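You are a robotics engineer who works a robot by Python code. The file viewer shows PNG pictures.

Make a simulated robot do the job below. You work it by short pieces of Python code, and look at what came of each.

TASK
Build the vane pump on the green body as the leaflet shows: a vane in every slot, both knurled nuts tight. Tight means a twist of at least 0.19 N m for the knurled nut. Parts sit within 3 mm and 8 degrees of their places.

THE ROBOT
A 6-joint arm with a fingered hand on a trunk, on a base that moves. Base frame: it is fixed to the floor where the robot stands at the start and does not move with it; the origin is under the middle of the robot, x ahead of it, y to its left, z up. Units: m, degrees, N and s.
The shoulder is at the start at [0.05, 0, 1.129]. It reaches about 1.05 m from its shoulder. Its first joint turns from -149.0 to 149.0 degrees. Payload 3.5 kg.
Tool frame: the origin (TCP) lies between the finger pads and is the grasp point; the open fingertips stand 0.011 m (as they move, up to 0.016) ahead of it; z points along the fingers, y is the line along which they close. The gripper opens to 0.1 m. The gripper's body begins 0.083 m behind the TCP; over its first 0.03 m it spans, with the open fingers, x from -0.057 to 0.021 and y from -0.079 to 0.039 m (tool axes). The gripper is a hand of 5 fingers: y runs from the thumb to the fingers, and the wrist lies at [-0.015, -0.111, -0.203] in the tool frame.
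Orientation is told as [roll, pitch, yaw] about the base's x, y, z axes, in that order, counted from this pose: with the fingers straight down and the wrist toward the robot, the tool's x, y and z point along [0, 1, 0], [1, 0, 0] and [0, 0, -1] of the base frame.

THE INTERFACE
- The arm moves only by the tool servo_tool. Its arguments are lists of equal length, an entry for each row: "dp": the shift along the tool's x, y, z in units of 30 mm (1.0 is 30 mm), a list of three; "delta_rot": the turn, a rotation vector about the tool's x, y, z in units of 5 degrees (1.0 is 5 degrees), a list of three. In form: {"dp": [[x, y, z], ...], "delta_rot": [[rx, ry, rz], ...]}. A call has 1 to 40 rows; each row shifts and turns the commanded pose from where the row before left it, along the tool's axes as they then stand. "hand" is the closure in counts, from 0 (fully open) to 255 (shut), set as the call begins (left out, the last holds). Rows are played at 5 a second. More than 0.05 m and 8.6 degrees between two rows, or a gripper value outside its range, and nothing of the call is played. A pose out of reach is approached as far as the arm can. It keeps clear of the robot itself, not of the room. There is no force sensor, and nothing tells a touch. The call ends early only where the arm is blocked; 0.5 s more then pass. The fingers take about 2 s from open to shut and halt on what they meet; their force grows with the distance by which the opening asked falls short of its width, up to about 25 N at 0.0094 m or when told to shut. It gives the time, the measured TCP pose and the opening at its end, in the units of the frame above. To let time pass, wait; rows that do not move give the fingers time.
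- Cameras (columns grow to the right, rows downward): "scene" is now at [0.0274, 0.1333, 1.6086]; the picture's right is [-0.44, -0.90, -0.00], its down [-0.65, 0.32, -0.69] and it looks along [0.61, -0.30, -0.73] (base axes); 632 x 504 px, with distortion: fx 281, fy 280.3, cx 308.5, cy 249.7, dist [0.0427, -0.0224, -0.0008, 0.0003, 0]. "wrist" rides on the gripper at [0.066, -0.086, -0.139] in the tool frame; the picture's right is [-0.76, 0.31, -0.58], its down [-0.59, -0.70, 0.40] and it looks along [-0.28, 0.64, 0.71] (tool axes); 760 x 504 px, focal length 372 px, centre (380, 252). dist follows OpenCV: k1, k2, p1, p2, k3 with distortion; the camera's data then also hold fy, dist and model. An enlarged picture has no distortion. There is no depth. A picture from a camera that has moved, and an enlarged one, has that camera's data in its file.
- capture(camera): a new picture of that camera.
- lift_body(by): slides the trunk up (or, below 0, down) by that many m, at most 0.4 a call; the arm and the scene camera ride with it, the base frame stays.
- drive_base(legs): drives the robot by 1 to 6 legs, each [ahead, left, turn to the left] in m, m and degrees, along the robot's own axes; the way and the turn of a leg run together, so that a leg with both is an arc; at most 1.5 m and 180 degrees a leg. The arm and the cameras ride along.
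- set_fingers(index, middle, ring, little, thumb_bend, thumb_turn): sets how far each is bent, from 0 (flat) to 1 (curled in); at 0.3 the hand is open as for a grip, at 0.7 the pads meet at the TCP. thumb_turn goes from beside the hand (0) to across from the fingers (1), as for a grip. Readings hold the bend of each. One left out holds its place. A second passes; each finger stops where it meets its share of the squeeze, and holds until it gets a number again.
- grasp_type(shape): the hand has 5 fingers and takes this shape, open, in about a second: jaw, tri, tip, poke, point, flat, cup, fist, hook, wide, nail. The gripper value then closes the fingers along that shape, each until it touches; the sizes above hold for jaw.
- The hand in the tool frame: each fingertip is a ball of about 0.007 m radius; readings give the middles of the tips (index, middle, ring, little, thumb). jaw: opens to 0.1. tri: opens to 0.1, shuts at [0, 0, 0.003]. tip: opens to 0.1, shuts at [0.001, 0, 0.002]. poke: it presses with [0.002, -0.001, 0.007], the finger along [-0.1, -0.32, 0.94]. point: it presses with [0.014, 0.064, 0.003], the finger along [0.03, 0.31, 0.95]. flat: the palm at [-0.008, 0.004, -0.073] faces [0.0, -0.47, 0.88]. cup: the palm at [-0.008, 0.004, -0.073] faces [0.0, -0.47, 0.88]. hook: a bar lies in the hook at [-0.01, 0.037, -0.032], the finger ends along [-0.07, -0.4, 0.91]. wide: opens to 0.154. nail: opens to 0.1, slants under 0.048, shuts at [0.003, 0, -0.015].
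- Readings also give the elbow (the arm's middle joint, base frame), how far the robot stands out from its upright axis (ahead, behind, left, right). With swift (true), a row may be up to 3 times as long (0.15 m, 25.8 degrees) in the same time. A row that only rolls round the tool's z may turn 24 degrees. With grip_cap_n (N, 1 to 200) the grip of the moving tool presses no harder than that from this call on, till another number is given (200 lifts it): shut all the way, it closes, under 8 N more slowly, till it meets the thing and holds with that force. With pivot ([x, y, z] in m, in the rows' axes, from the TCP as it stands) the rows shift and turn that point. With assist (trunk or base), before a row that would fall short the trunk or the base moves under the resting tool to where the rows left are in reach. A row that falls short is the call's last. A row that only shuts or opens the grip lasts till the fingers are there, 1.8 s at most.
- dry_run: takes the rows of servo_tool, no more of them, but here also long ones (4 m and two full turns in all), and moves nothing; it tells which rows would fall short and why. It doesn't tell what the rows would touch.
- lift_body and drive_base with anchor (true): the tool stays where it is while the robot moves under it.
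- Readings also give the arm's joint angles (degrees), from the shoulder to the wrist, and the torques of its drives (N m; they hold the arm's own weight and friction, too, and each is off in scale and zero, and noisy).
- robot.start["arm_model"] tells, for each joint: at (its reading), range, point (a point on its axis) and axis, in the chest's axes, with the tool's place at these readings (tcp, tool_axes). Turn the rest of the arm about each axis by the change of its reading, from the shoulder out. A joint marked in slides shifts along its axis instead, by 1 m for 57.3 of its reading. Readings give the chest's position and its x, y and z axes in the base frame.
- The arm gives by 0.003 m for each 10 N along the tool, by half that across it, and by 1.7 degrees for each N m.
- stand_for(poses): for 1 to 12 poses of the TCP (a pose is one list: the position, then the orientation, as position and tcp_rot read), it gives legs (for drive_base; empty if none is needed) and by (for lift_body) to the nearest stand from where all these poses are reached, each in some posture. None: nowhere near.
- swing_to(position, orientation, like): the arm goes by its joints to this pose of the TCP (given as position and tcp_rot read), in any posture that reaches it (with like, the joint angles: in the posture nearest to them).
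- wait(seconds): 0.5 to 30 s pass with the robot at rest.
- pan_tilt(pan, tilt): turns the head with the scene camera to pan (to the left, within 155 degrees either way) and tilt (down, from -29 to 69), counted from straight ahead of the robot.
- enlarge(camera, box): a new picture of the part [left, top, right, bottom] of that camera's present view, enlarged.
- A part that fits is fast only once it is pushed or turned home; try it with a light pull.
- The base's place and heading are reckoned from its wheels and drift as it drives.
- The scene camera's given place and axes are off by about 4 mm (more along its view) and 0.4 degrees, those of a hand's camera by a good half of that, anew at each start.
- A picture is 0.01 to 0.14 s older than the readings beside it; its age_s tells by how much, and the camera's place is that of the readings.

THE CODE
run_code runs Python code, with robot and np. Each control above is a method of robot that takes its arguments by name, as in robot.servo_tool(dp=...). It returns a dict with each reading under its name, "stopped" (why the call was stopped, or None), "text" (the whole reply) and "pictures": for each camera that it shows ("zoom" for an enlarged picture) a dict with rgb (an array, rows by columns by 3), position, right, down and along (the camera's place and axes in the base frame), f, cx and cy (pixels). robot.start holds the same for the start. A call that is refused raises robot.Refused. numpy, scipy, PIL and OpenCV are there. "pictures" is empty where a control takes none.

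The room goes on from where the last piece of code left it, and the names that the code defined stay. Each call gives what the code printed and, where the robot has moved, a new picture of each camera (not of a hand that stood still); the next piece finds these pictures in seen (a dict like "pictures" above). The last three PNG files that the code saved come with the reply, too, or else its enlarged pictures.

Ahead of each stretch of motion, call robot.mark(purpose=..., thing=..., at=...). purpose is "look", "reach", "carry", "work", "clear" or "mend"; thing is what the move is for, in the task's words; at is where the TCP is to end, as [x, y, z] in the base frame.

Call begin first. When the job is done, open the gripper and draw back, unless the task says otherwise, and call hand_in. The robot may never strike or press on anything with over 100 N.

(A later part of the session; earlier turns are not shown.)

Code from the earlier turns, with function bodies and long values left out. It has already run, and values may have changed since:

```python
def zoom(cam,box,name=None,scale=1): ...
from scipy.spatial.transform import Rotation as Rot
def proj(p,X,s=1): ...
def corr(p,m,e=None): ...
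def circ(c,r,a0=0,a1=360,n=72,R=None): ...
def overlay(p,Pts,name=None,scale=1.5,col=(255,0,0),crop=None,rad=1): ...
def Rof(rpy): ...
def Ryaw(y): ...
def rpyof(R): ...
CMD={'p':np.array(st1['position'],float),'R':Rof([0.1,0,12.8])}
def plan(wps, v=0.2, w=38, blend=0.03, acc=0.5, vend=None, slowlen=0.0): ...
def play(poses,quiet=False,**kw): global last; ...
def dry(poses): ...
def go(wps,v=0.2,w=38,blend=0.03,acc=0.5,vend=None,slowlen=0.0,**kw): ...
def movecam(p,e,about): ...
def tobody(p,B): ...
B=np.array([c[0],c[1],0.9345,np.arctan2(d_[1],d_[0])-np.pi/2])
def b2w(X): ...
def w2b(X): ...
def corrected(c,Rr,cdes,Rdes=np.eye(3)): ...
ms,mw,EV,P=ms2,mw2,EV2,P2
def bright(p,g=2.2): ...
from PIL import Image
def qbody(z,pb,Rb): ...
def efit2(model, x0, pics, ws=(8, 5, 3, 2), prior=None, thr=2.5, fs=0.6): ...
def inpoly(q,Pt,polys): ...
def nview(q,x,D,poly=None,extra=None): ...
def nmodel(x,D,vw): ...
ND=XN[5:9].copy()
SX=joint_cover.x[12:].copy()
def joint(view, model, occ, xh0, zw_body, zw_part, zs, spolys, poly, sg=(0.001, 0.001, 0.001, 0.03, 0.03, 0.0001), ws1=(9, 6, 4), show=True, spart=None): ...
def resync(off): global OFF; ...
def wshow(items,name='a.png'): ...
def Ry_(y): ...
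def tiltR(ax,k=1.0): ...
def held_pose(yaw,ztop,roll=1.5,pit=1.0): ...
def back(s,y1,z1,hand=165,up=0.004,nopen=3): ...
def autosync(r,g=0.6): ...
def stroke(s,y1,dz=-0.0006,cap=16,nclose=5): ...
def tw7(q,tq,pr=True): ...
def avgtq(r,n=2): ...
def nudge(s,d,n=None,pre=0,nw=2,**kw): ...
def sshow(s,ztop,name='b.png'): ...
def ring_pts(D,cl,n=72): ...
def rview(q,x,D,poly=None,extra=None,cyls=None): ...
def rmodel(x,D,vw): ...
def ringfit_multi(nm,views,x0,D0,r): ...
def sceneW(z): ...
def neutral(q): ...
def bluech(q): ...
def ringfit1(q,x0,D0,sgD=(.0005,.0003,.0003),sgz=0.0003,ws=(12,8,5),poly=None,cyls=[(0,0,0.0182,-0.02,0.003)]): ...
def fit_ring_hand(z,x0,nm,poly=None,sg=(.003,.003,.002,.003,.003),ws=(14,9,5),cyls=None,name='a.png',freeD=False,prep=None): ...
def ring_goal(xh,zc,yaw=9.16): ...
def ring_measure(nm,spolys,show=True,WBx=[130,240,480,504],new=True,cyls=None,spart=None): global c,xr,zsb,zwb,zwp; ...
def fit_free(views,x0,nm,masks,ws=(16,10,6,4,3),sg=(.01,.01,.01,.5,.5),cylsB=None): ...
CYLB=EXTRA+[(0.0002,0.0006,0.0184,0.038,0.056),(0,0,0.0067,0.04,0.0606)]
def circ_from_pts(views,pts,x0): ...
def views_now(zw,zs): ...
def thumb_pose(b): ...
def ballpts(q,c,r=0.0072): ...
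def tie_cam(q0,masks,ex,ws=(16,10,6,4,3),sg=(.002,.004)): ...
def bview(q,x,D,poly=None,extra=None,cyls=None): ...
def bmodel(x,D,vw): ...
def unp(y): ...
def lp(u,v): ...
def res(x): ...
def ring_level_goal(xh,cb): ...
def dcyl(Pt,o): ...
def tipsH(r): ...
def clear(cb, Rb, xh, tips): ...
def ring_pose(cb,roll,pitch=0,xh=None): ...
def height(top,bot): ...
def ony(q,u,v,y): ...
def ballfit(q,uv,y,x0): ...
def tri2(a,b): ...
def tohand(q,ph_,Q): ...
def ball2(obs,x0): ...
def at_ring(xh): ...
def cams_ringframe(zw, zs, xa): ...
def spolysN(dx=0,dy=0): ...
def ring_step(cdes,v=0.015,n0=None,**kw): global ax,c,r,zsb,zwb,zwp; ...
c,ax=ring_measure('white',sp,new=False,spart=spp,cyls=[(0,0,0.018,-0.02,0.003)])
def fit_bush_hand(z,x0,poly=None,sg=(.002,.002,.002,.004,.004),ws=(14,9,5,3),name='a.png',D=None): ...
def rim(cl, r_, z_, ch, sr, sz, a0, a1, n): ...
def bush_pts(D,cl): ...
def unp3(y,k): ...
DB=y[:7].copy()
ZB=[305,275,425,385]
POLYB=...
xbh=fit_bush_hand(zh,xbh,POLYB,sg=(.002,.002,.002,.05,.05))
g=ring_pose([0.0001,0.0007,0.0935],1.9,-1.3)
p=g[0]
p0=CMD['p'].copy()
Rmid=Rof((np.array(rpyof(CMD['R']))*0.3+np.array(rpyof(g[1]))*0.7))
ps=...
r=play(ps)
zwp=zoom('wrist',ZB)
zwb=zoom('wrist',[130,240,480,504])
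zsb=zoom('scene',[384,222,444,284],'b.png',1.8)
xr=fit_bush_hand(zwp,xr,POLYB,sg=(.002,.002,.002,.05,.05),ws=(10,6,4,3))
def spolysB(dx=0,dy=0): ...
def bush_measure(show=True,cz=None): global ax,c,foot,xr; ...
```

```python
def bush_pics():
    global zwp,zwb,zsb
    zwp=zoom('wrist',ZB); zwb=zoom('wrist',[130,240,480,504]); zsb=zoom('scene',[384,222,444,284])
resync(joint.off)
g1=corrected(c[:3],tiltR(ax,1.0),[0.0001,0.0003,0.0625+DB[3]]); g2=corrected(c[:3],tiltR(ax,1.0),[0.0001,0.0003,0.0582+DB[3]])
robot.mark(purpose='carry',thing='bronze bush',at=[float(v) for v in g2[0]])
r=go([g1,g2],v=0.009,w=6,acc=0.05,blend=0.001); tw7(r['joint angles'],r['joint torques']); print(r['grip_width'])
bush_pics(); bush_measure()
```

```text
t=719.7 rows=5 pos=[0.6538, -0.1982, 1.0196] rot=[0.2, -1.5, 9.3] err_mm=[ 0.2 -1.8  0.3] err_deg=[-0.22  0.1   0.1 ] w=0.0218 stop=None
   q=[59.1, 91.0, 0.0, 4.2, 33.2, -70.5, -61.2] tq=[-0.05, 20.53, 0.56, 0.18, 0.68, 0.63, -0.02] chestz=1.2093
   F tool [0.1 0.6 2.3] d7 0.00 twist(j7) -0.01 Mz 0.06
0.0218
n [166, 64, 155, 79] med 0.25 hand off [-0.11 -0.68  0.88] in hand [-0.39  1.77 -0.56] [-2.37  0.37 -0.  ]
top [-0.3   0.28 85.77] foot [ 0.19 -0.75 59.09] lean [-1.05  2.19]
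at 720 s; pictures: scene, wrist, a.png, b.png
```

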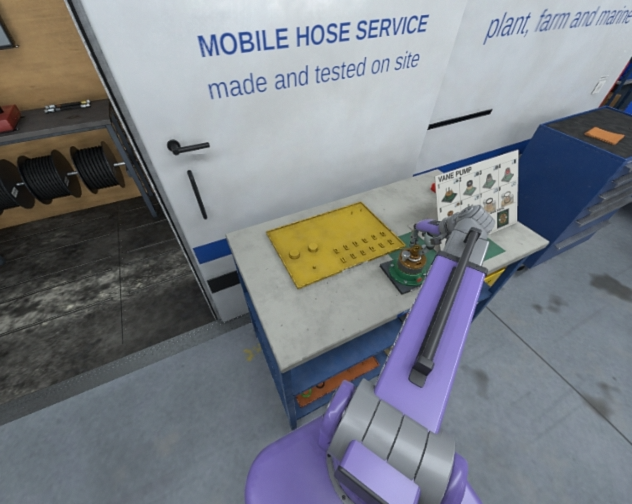

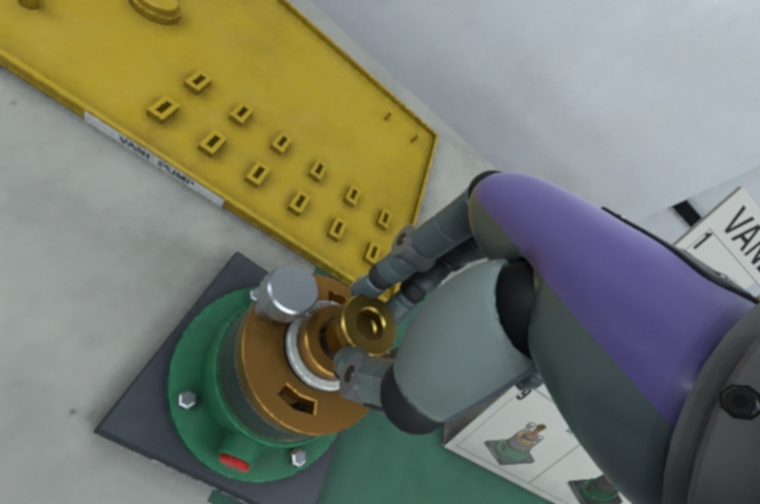

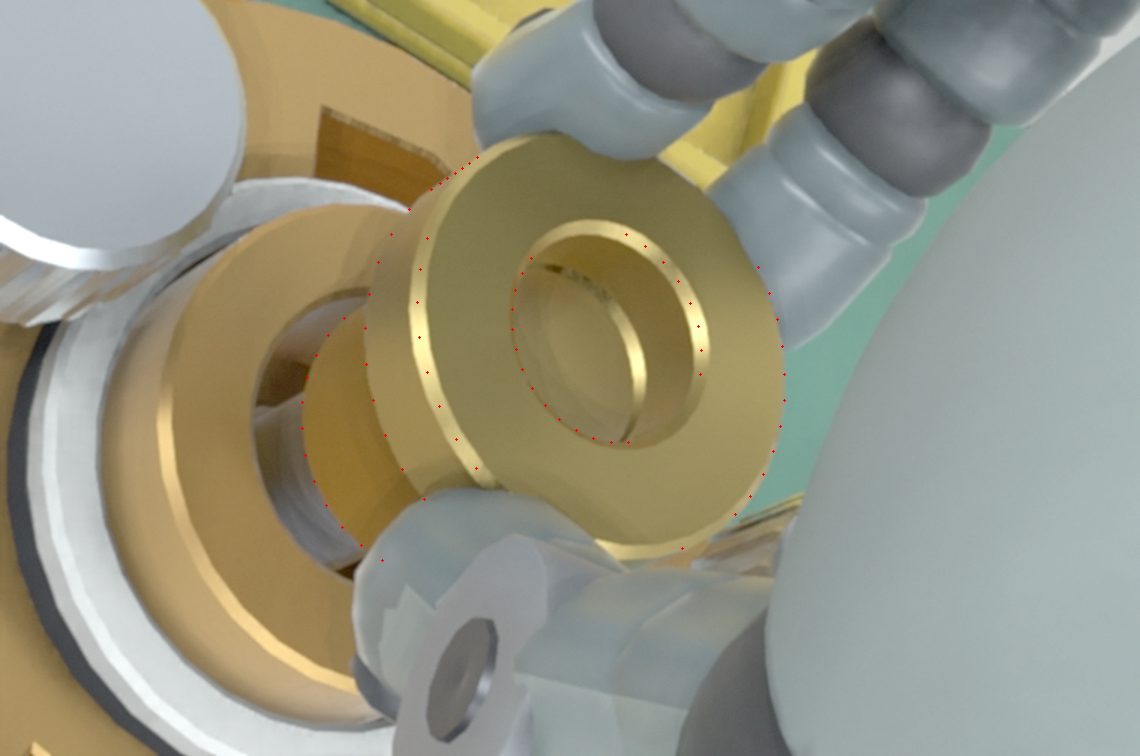

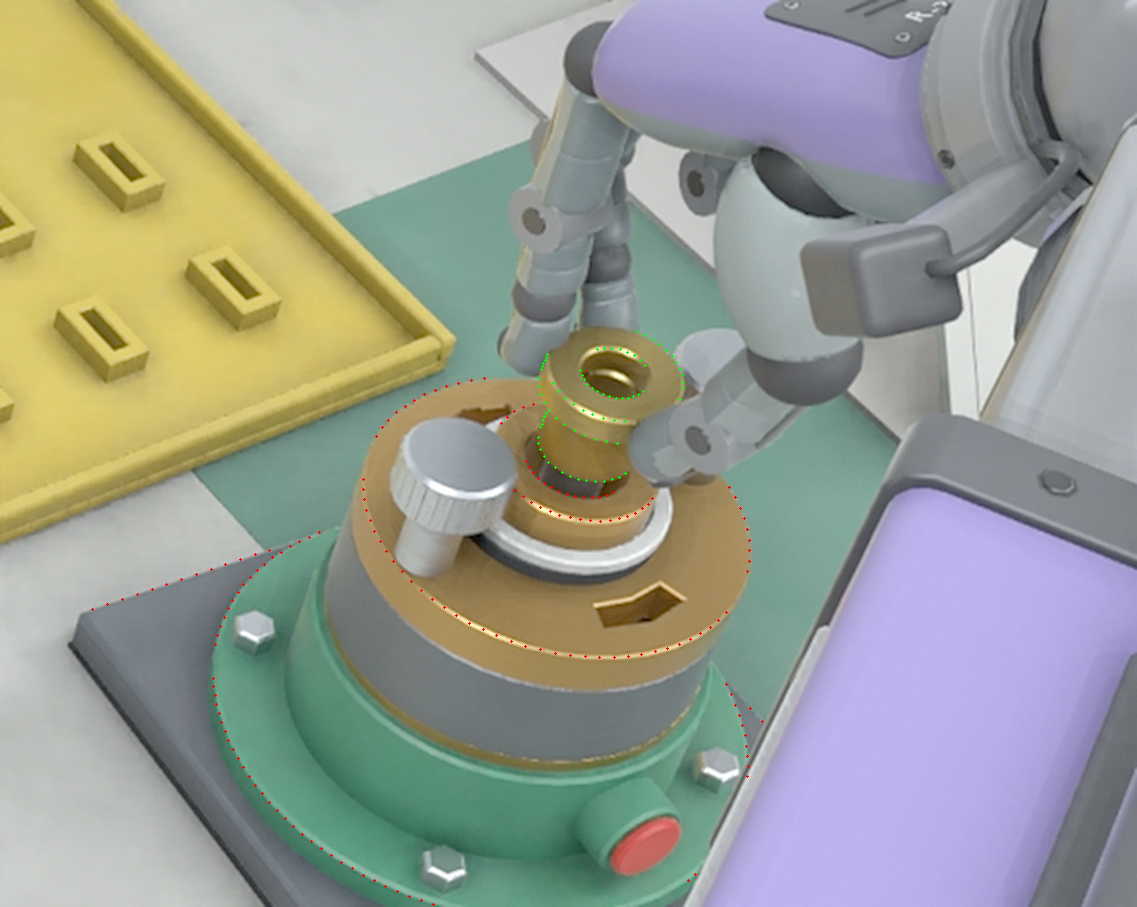

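```python
resync(joint.off)
Rt_=tiltR(ax,0.7); 
g1=corrected(foot,Rt_,[0.0001,0.0003,0.0580]); g2=corrected(foot,Rt_,[0.0001,0.0004,0.052])
robot.mark(purpose='carry',thing='bronze bush',at=[float(v) for v in g2[0]])
r=go([g1,g2],v=0.009,w=6,acc=0.05,blend=0.0007); tw7(r['joint angles'],r['joint torques']); print(r['grip_width'])
bush_pics(); bush_measure()
```

```text
t=721.1 rows=6 pos=[0.6541, -0.1972, 1.0137] rot=[1.8, -0.9, 9.2] err_mm=[ 0.4 -0.6  0.7] err_deg=[-0.13 -0.02  0.03] w=0.0209 stop=None
   q=[59.1, 90.4, 0.0, 4.5, 33.3, -71.3, -60.5] tq=[-0.46, 21.19, -0.32, -0.27, 0.86, 0.61, -0.04] chestz=1.2093
   F tool [0.5 0.9 1.3] d7 -0.00 twist(j7) -0.06 Mz 0.04
0.0209
n [151, 58, 142, 61] med 0.23 hand off [0.64 0.3  0.89] in hand [-0.33  1.68 -0.27] [-2.1   1.91 -0.  ]
top [ 0.69  0.81 79.88] foot [ 0.17  0.61 53.19] lean [1.12 0.42]
at 721 s; pictures: scene, wrist, a.png, b.png
```

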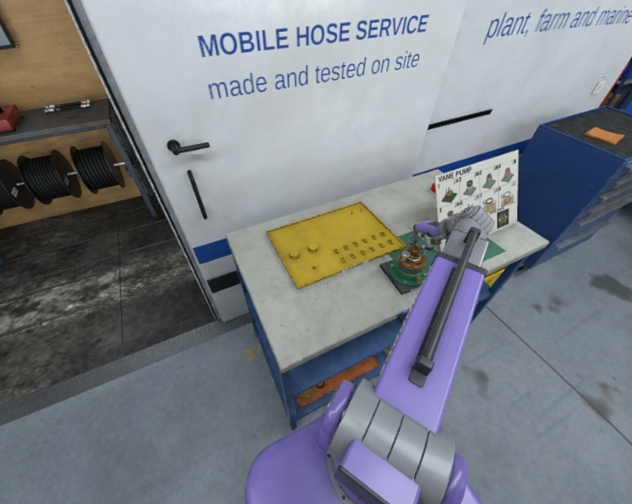

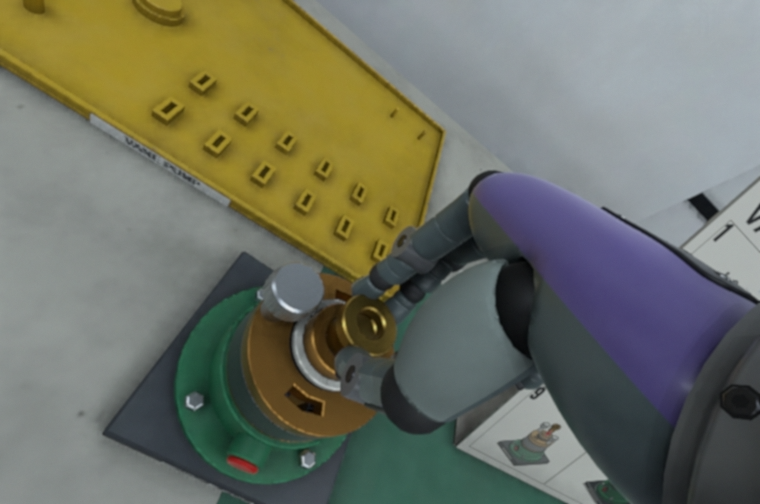

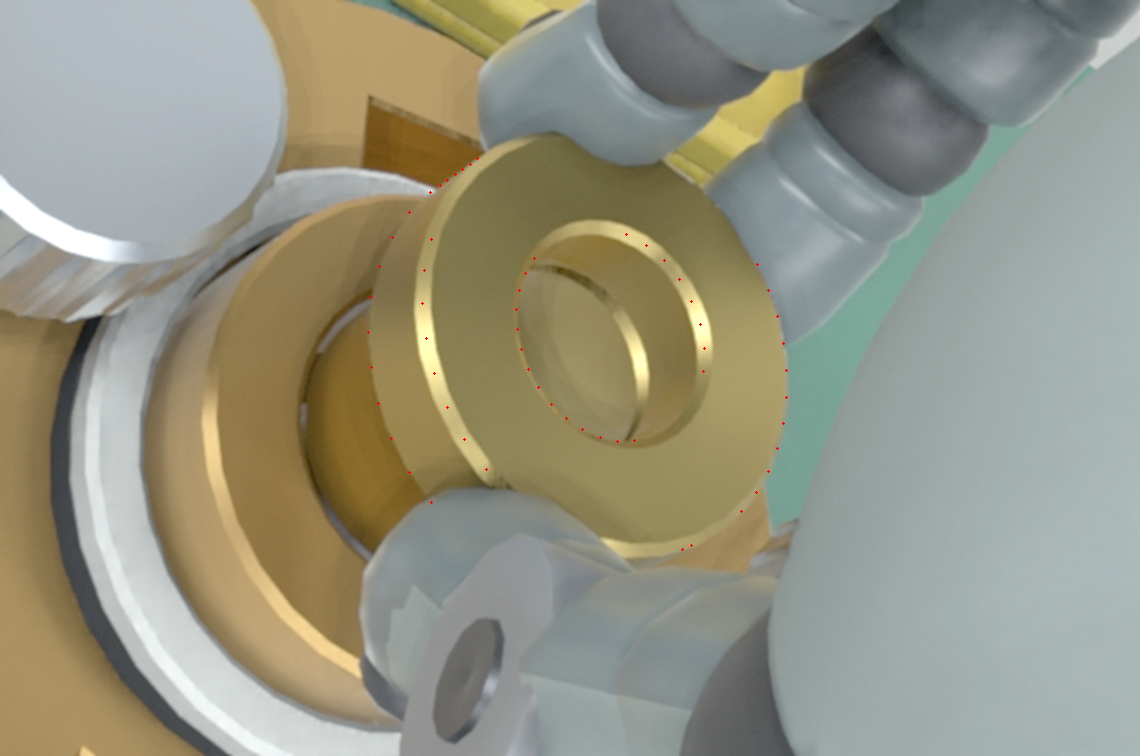

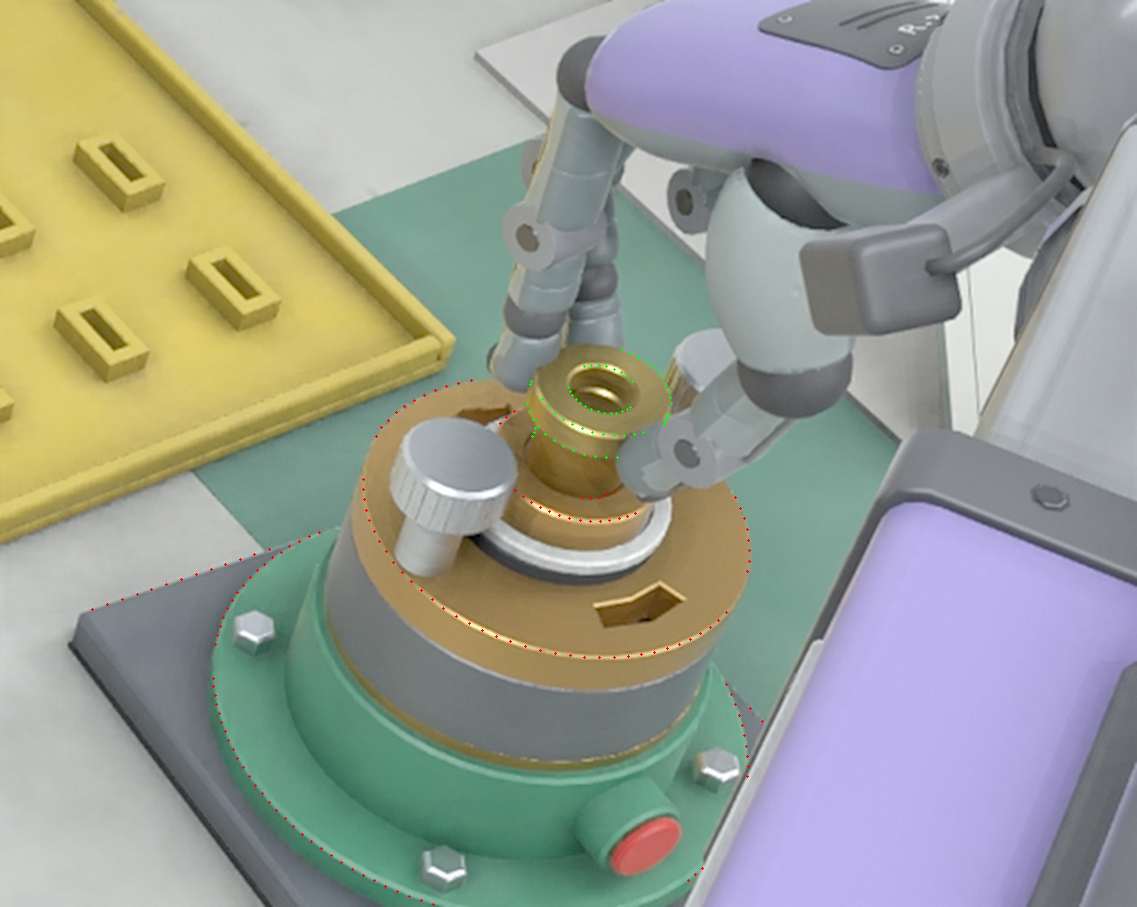

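```python
resync(joint.off)
g2=corrected(c[:3],tiltR(ax,0.5),[0.0002,0.0004,0.0685])
robot.mark(purpose='carry',thing='bronze bush',at=[float(v) for v in g2[0]])
r=go([g2],v=0.012,w=6,acc=0.06); tw7(r['joint angles'],r['joint torques']); print(r['grip_width'],r['fingertips'])
bush_pics(); bush_measure()
```

```text
t=722.8 rows=6 pos=[0.6531, -0.1978, 1.005] rot=[2.2, -1.2, 9.2] err_mm=[-0.8 -1.   2.5] err_deg=[0.02 0.26 0.04] w=0.0193 stop=None
   q=[59.4, 89.6, 0.0, 4.6, 33.9, -71.0, -61.1] tq=[-0.73, 10.27, 0.57, -1.88, -0.16, -0.43, -0.09] chestz=1.2084
   F tool [ 1.6  0.7 17.5] d7 -0.05 twist(j7) 0.01 Mz -0.02
0.0193 [[0.0079, 0.0121, 0.0023], [-0.01, 0.0136, 0.0025], [-0.023, -0.0196, -0.0559], [-0.0319, -0.0163, -0.0632], [-0.0014, -0.0107, -0.0001]]
n [145, 16, 133, 29] med 0.24 hand off [-1.68 -0.52  4.22] in hand [ 0.49  1.78 -1.4 ] [-1.1   1.57 -0.  ]
top [-0.7   0.29 71.62] foot [-0.97  0.72 44.92] lean [ 0.57 -0.91]
at 723 s; pictures: scene, wrist, a.png, b.png
```

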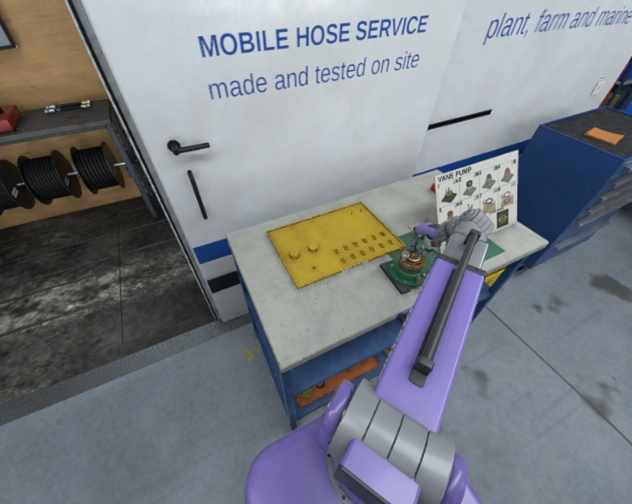

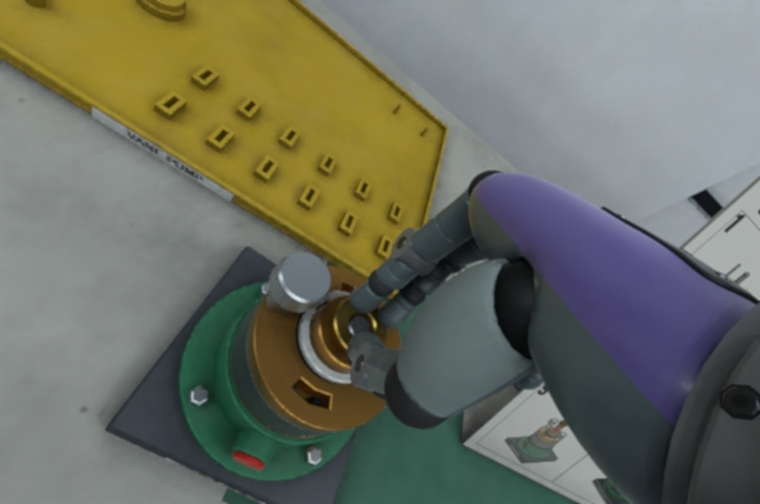

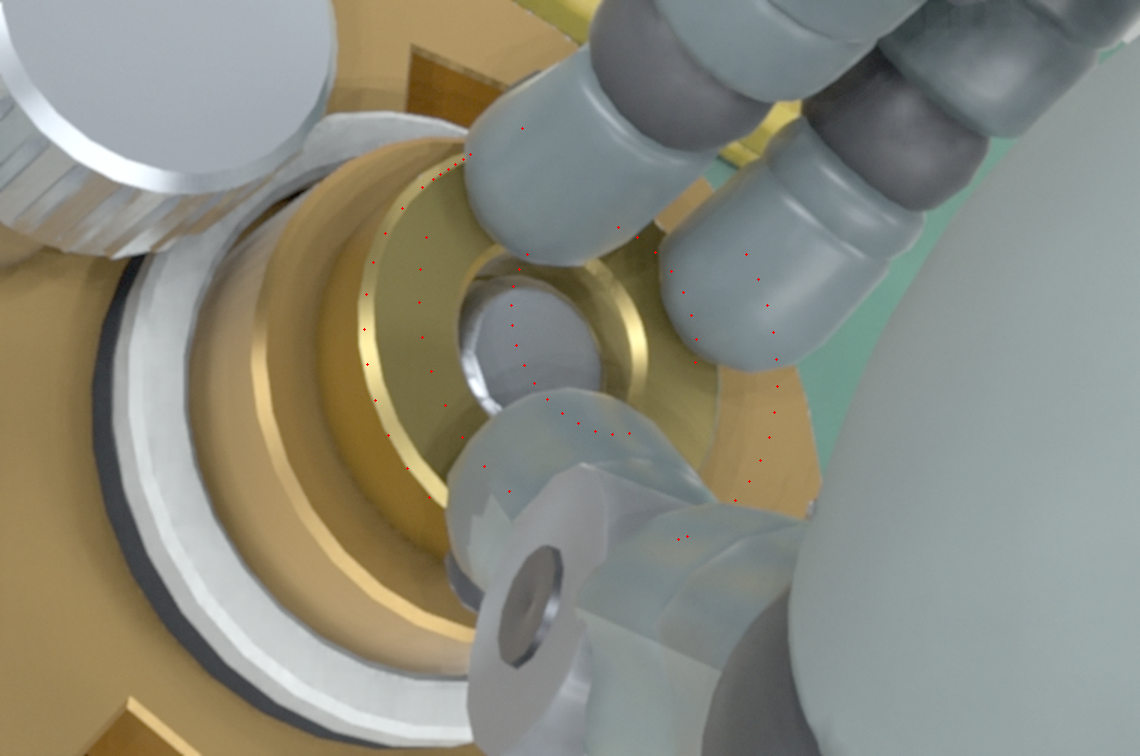

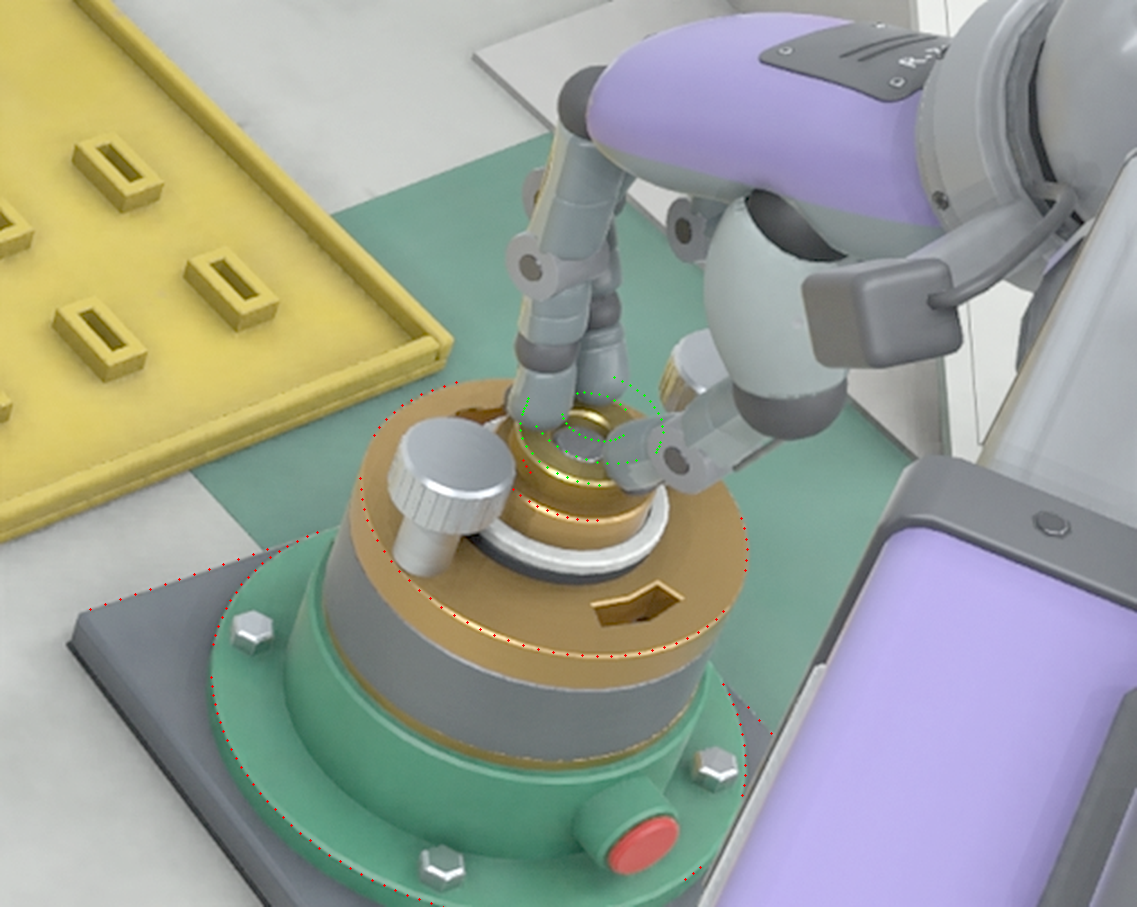

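```python
hb,Rb=joint.hand
zs3=zoom('scene',[402,243,424,267]); zw3=zoom('wrist',[300,275,410,380])
qw3=qbody(zw3,hb,Rb); qs3_=movecam(tobody(corr(zs3,ms),B),joint.x[12:],np.zeros(3))
Image.fromarray(bright(zs3)['rgb']).resize((1137,907),Image.LANCZOS).save('b.png')
Image.fromarray(bright(zw3)['rgb']).resize((1140,756),Image.LANCZOS).save('a.png')
x=np.r_[0.0002,0.0004,0.064,0,0,0]
for q,nm,s in ((qw3,'a.png',1.5),(qs3_,'b.png',1.8)):
    vw=bview(q,x,DB); vw=(vw[0],vw[1],vw[2]&(bush_pts(DB,vw[1])[0][:,2]>-0.008))
    overlay(bright(q),[bmodel(x,DB,vw)[1],circ([0.0002,0.0006,0.056],0.0183,n=60)[0]],nm,scale=s)
```

```text
at 723 s; pictures: a.png, b.png
```

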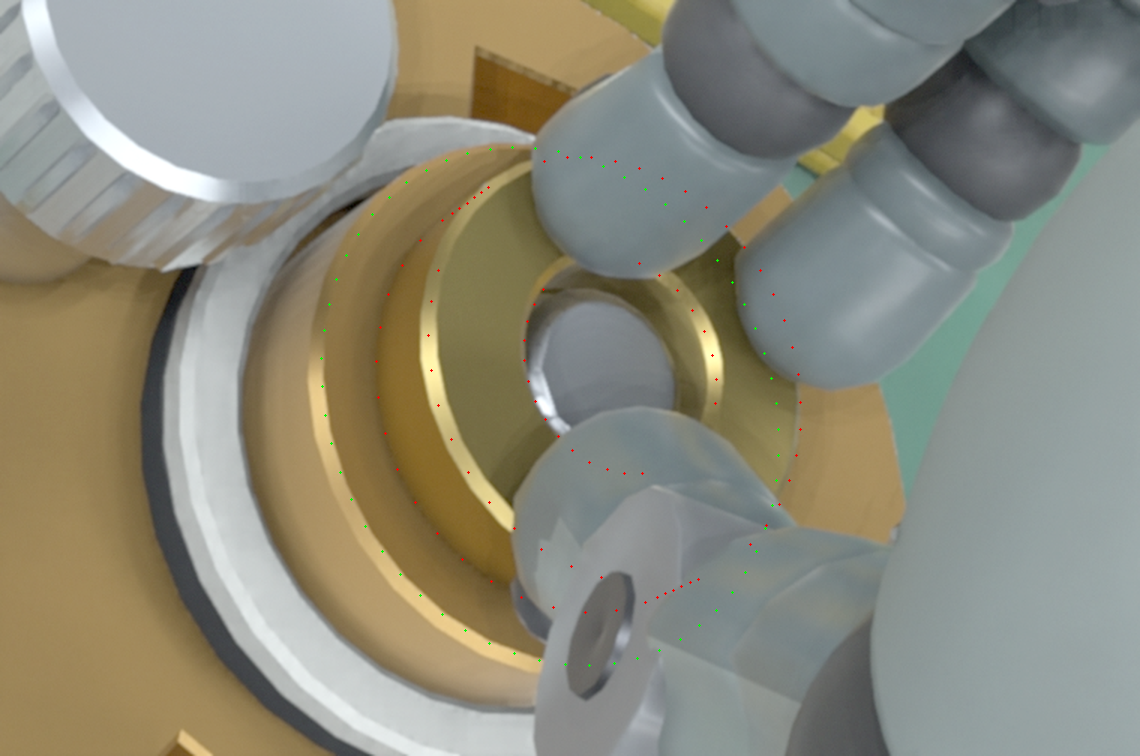

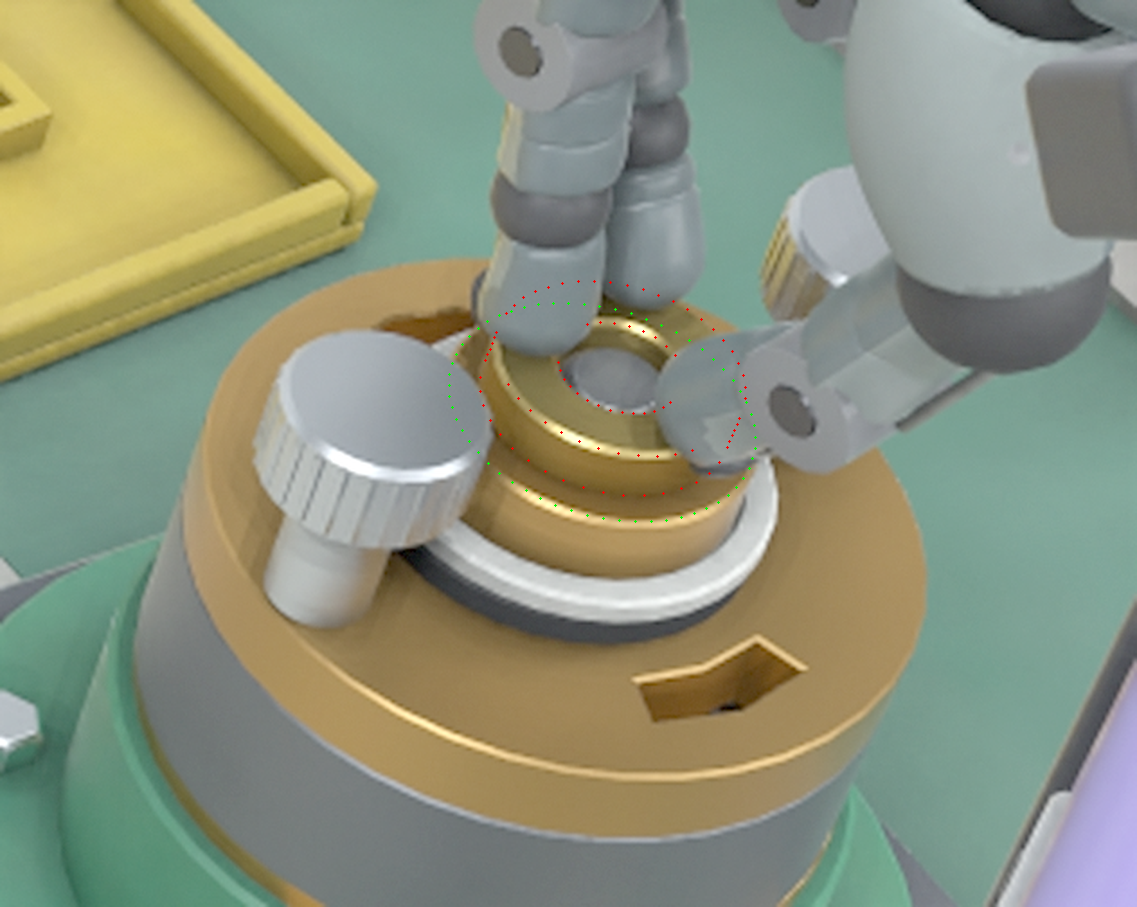

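```python
p0=CMD['p'].copy()
ps1=plan([(p0+[0,0,0.018],CMD['R'])],v=0.05,acc=0.2)
for tgt,yw in [((0.62,-0.03,1.07),5),((0.64,0.0,1.05),5),((0.60,-0.05,1.06),0)]:
    ps=plan([(p0+[0,0,0.055],9.16),(np.array(tgt),yw)],v=0.16,acc=0.3,blend=0.025)
    print(tgt,len(ps),dry(ps)[:160].replace('\n',' | '))
```

```text
(0.62, -0.03, 1.07) 10 would fall short: row 7, 8, 9, 10 (row 7: joint 3 at its end (1 is at the shoulder); short by 0.029 m and 1.0 degrees; the last pose is in reach with the trunk 
(0.64, 0.0, 1.05) 10 would fall short: row 6, 7, 8, 9, 10 (row 6: joint 3 at its end (1 is at the shoulder); short by 0.006 m and 0.0 degrees; the last pose is in reach with the tru
(0.6, -0.05, 1.06) 9 would fall short: row 6, 7, 8, 9 (row 6: joint 3 at its end (1 is at the shoulder); short by 0.026 m and 1.0 degrees; the last pose is in reach with the trunk m
at 723 s; pictures: scene, wrist
```

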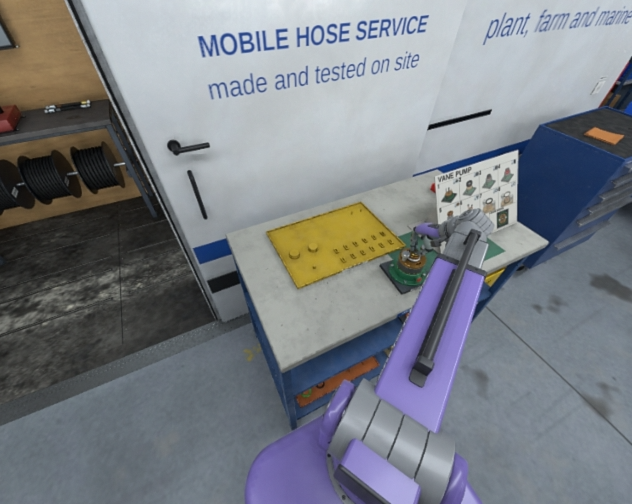

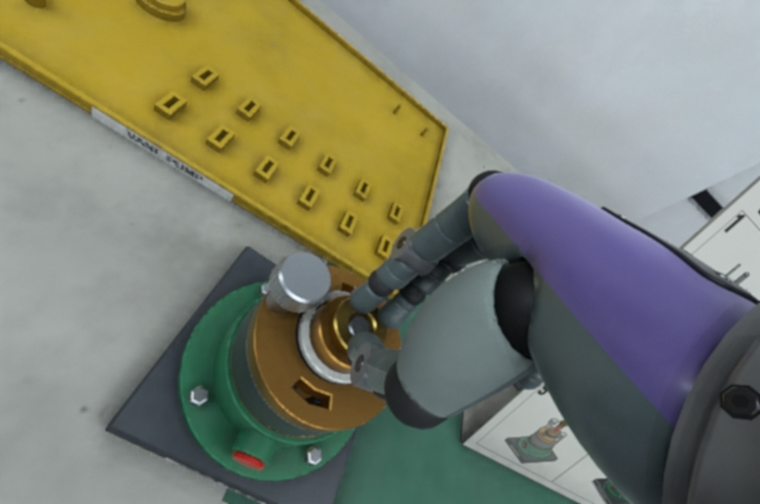

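```python
CMD0=dict(CMD)
for tgt,yw in [((0.71,0.03,1.05),9.16),((0.68,0.02,1.04),9.16)]:
    ps=plan([(p0+[0.002,0,0.045],9.16),(np.array(tgt),yw)],v=0.16,acc=0.3,blend=0.018)
    print(tgt,len(ps),dry(ps)[:120].replace('\n',' | '))
    for a,_ in ps: print((w2b(a)*1e3).round(0),end=' ')
    print()
```

```text
(0.71, 0.03, 1.05) 11 would fall short: row 10 (row 10: joint 3 at its end (1 is at the shoulder); short by 0.021 m and 0.0 degrees; the last 
[ 1. -1. 76.] [ 2. -1. 95.] [  9.  14. 114.] [ 21.  43. 114.] [ 33.  72. 115.] [ 45. 101. 115.] [ 57. 131. 115.] [ 70. 160. 116.] [ 81. 187. 116.] [ 89. 206. 116.] [ 92. 214. 116.] 
(0.68, 0.02, 1.04) 11 would fall short: row 8, 9, 10 (row 8: joint 3 at its end (1 is at the shoulder); short by 0.021 m and 0.0 degrees; the 
[ 1. -1. 75.] [ 2. -1. 92.] [  6.  11. 113.] [ 14.  40. 112.] [ 22.  69. 111.] [ 30.  98. 110.] [ 38. 127. 109.] [ 46. 156. 108.] [ 54. 183. 107.] [ 59. 201. 106.] [ 61. 209. 106.]
at 723 s; pictures: scene, wrist
```

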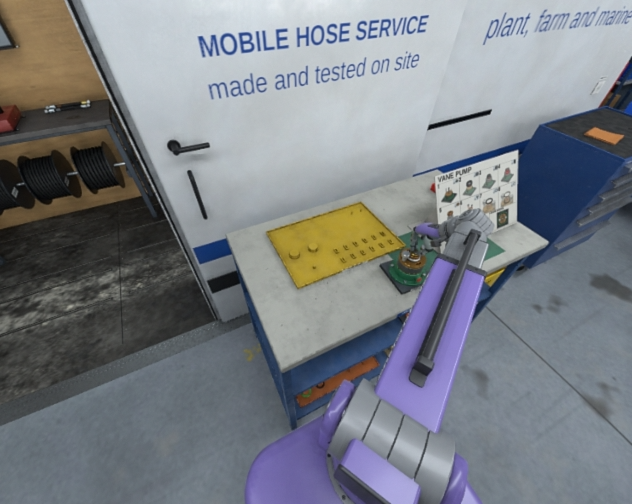

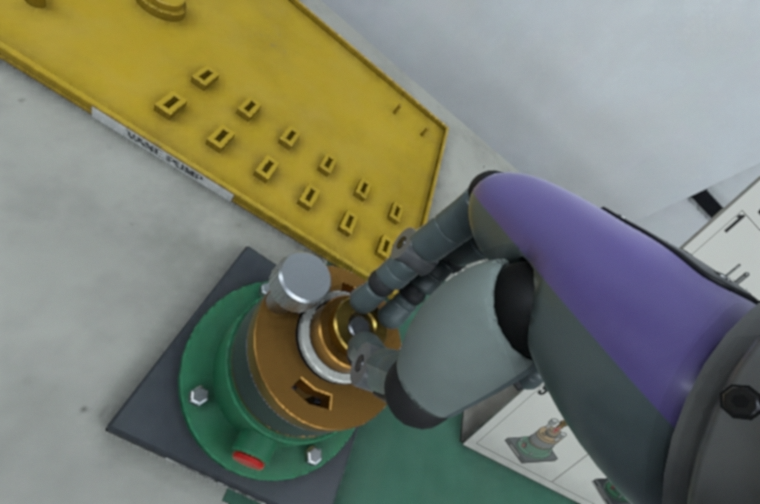

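```python
tgt=np.array([0.77,0.02,1.03])
ps=plan([(p0+[0.002,0,0.042],9.16),(tgt,9.16)],v=0.16,acc=0.3,blend=0.018)
t=dry(ps); print(len(ps),t[:120])
if t.startswith('every'):
    robot.mark(purpose='clear',thing='bronze bush',at=[float(v) for v in tgt])
    r=play(ps,hand=0)
    print(r['grip_width'])
    zf=zoom('scene',[390,240,432,284],'a.png',1.8)
    zf2=zoom('scene',[402,243,424,267],'b.png',1.8)
    sc=robot.capture(camera='scene')['pictures']['scene']; Image.fromarray(sc['rgb']).resize((1264,1008),Image.LANCZOS).save('c.png')
```

```text
12 every row is in reach
fingertips at the last pose, as now bent (base frame): [[0.78, 0.03, 1.025], [0.785, 0.012, 1.026]
t=726.3 rows=12 pos=[0.77, 0.0203, 1.028] rot=[0.0, 0.0, 9.2] err_mm=[ 0.   0.3 -2. ] err_deg=[0.   0.   0.04] w=0.0988 stop=None
   q=[32.6, 92.3, 0.0, 3.2, 19.6, -60.4, -33.8] tq=[0.98, 21.44, -0.06, 0.58, 0.52, 0.83, -0.06] chestz=1.2102
0.0988
at 726 s; pictures: scene, wrist, a.png, b.png, c.png
```

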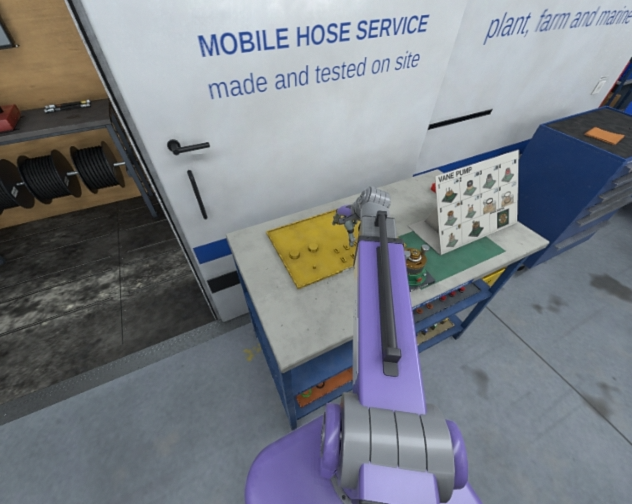

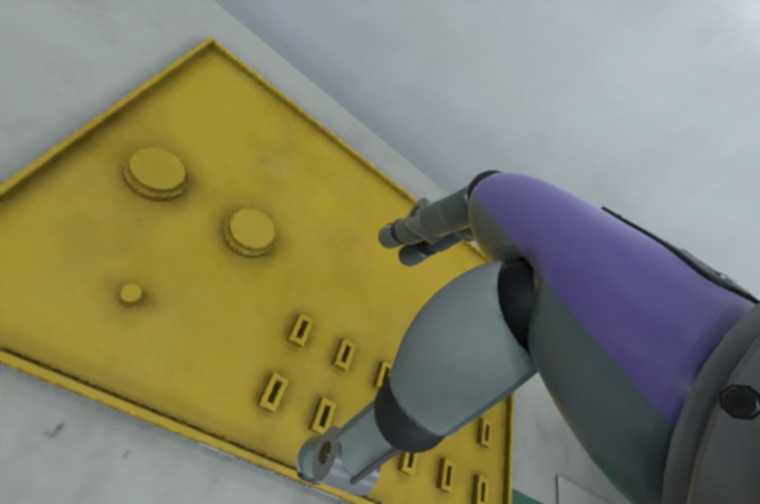

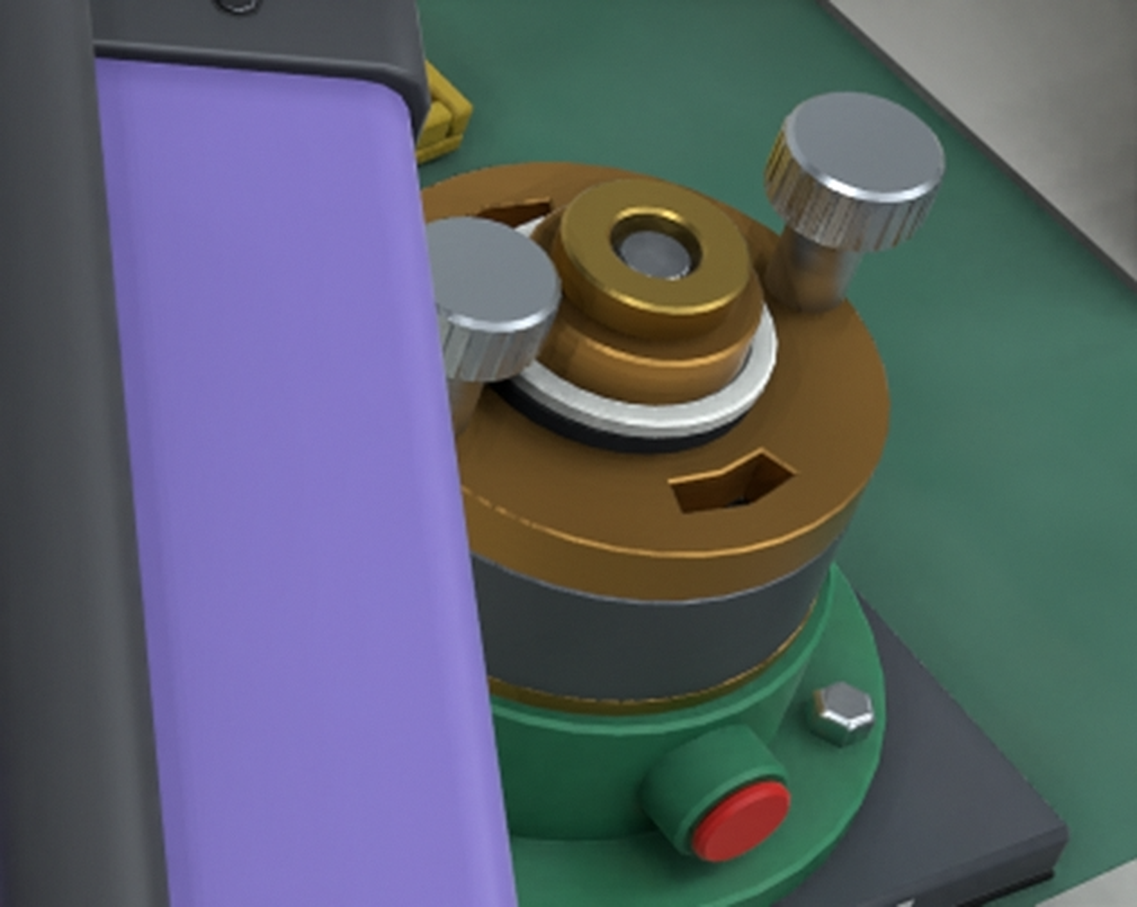

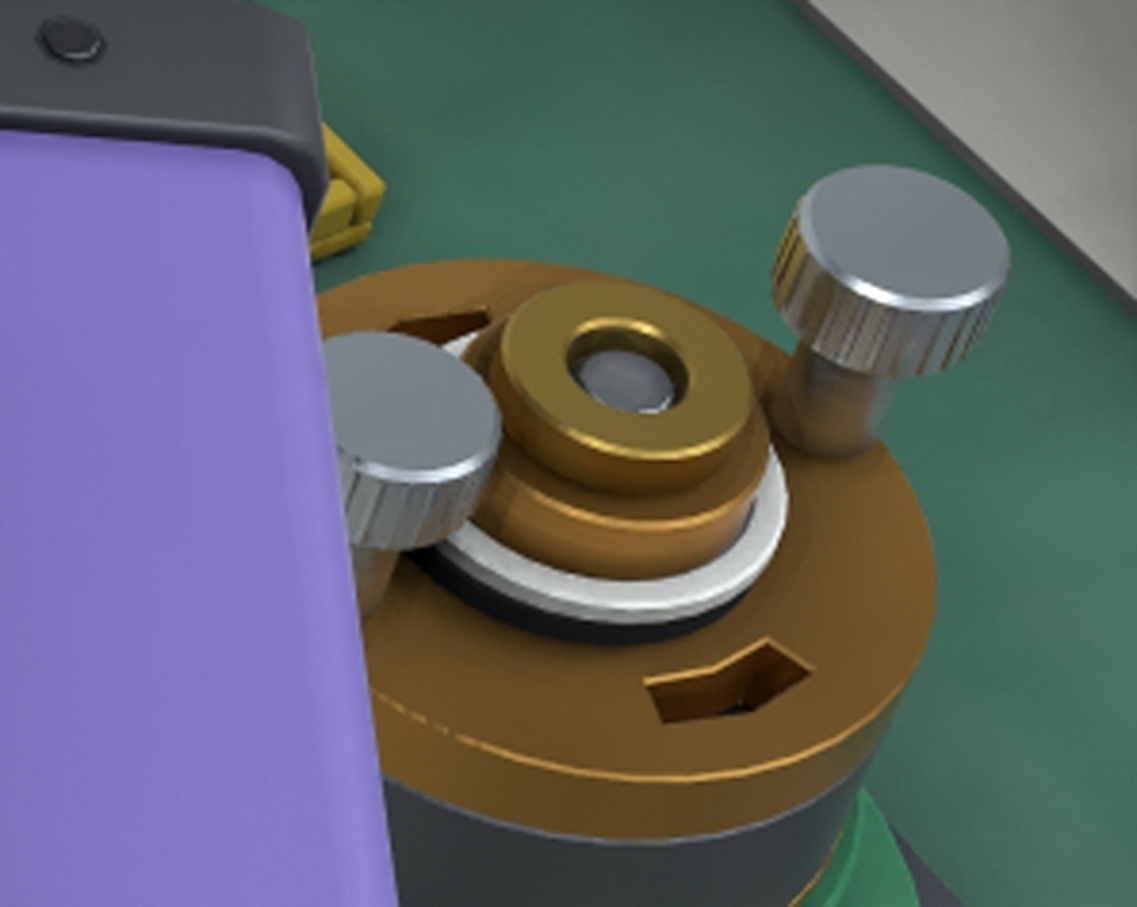

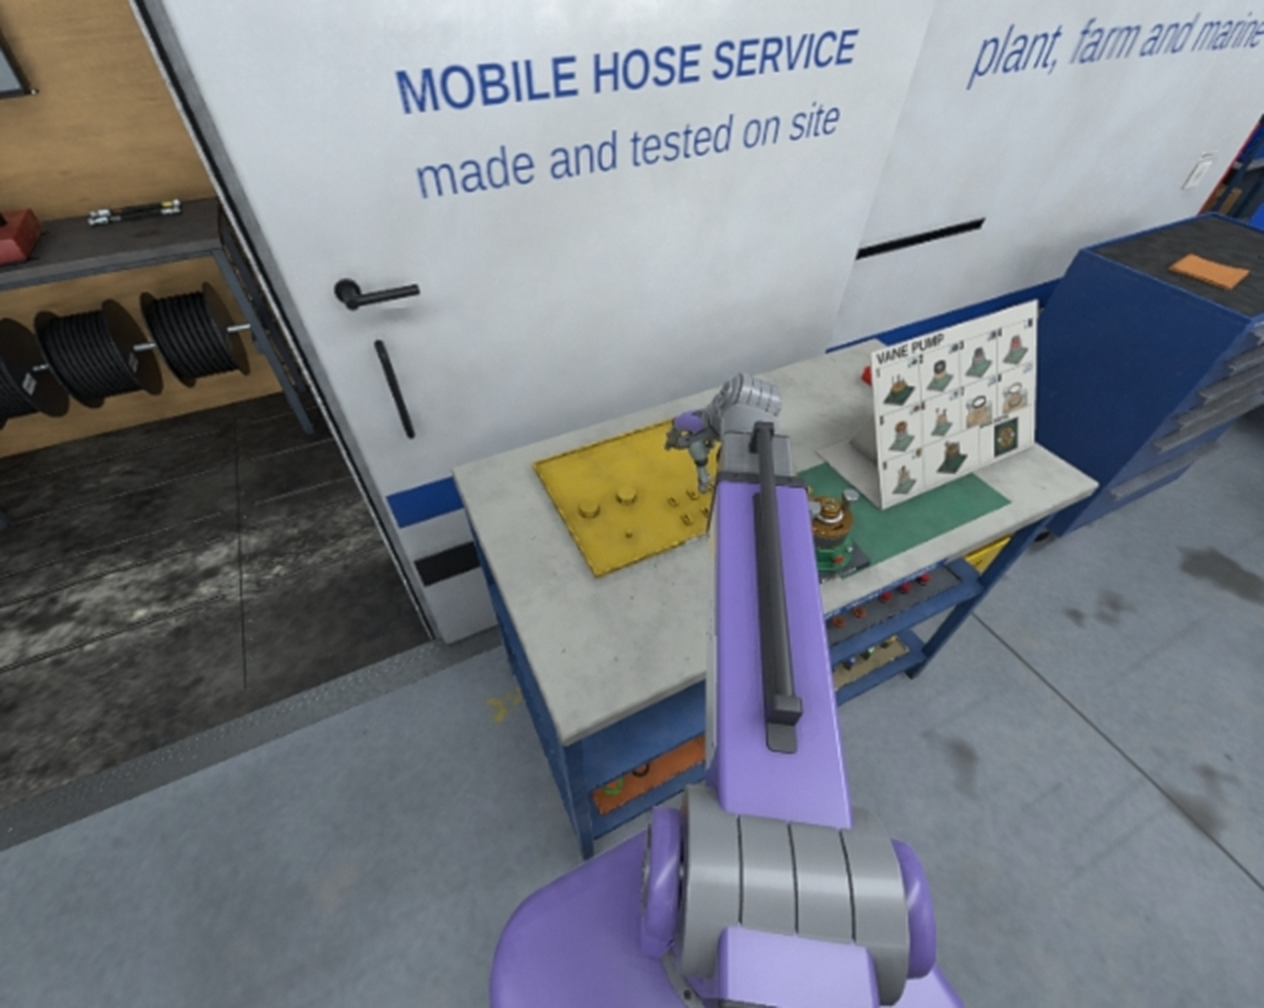

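```python
qs=movecam(tobody(corr(zf,ms),B),SX,np.zeros(3))
m_=[np.array([[0,0],[440,0],[440,300],[530,907],[0,907]])/1.8]
ex=[(0,0,0.0248,.038,.048),(0,0,0.0155,.056,.0645)]
qs2,Ps=tie_cam(qs,m_,ex,ws=(8,5,3))
vis=lambda Pt:~inpoly(qs2,Pt,m_)
x0=np.r_[0.0002,0.0004,0.064,0,0,0]; vw=bview(qs2,x0,DB,None,vis,cyls=CYLB[:1]); vw=(vw[0],vw[1],vw[2]&(bush_pts(DB,vw[1])[0][:,2]>-0.008))
xb_=efit2(lambda x,v:bmodel(x,DB,v),x0,[vw],ws=(5,3,2),prior=lambda x:(x-x0)/np.r_[.0004,.0004,.005,.05,.05,1e-4],thr=1.2)
print('bush top',(xb_[:3]*1e3).round(2),'tilt',np.degrees(xb_[3:5]).round(1))
pts=[bmodel(xb_,DB,vw)[1]]
for nm,yy in (('left',.0375),('right',-.0375)):
    x0=np.r_[0,yy,0.0727,0,0,0]; vw=nview(qs2,x0,ND,None,vis)
    xn_=efit2(lambda x,v:nmodel(x,ND,v),x0,[vw],ws=(5,3,2),prior=lambda x:(x-x0)/np.r_[.0003,.0003,.005,.01,.01,1e-4],thr=1.2)
    print(nm,'nut top',(xn_[:3]*1e3).round(2)); pts.append(nmodel(xn_,ND,vw)[1])
xw_,pw_=fit_free([bluech(qs2)],np.r_[0.0001,0.0008,0.0457,0,0,0],'white',[m_],ws=(4,3),sg=(.0005,.0005,.003,.1,.1),cylsB=CYLB+[(0,0,.015,.056,.064)])
overlay(bright(qs2),pts+[pw_[0],Ps],'a.png',scale=1.8)
zl=zoom('scene',[465,217,488,234],'b.png',1.2)
```

```text
cam [-0.26  1.54  1.48] [ 0.01  0.   -0.03] [94] 0.27
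bush top [ 0.51  0.64 64.33] tilt [ 0.3 -0.2]
left nut top [ 0.2  37.65 73.03]
right nut top [  0.07 -37.46  72.84]
[ 0.35  0.98 45.32] axis [-0.008  0.002  1.   ] tilt 0.5 [62] 0.28
at 726 s; pictures: a.png, b.png
```

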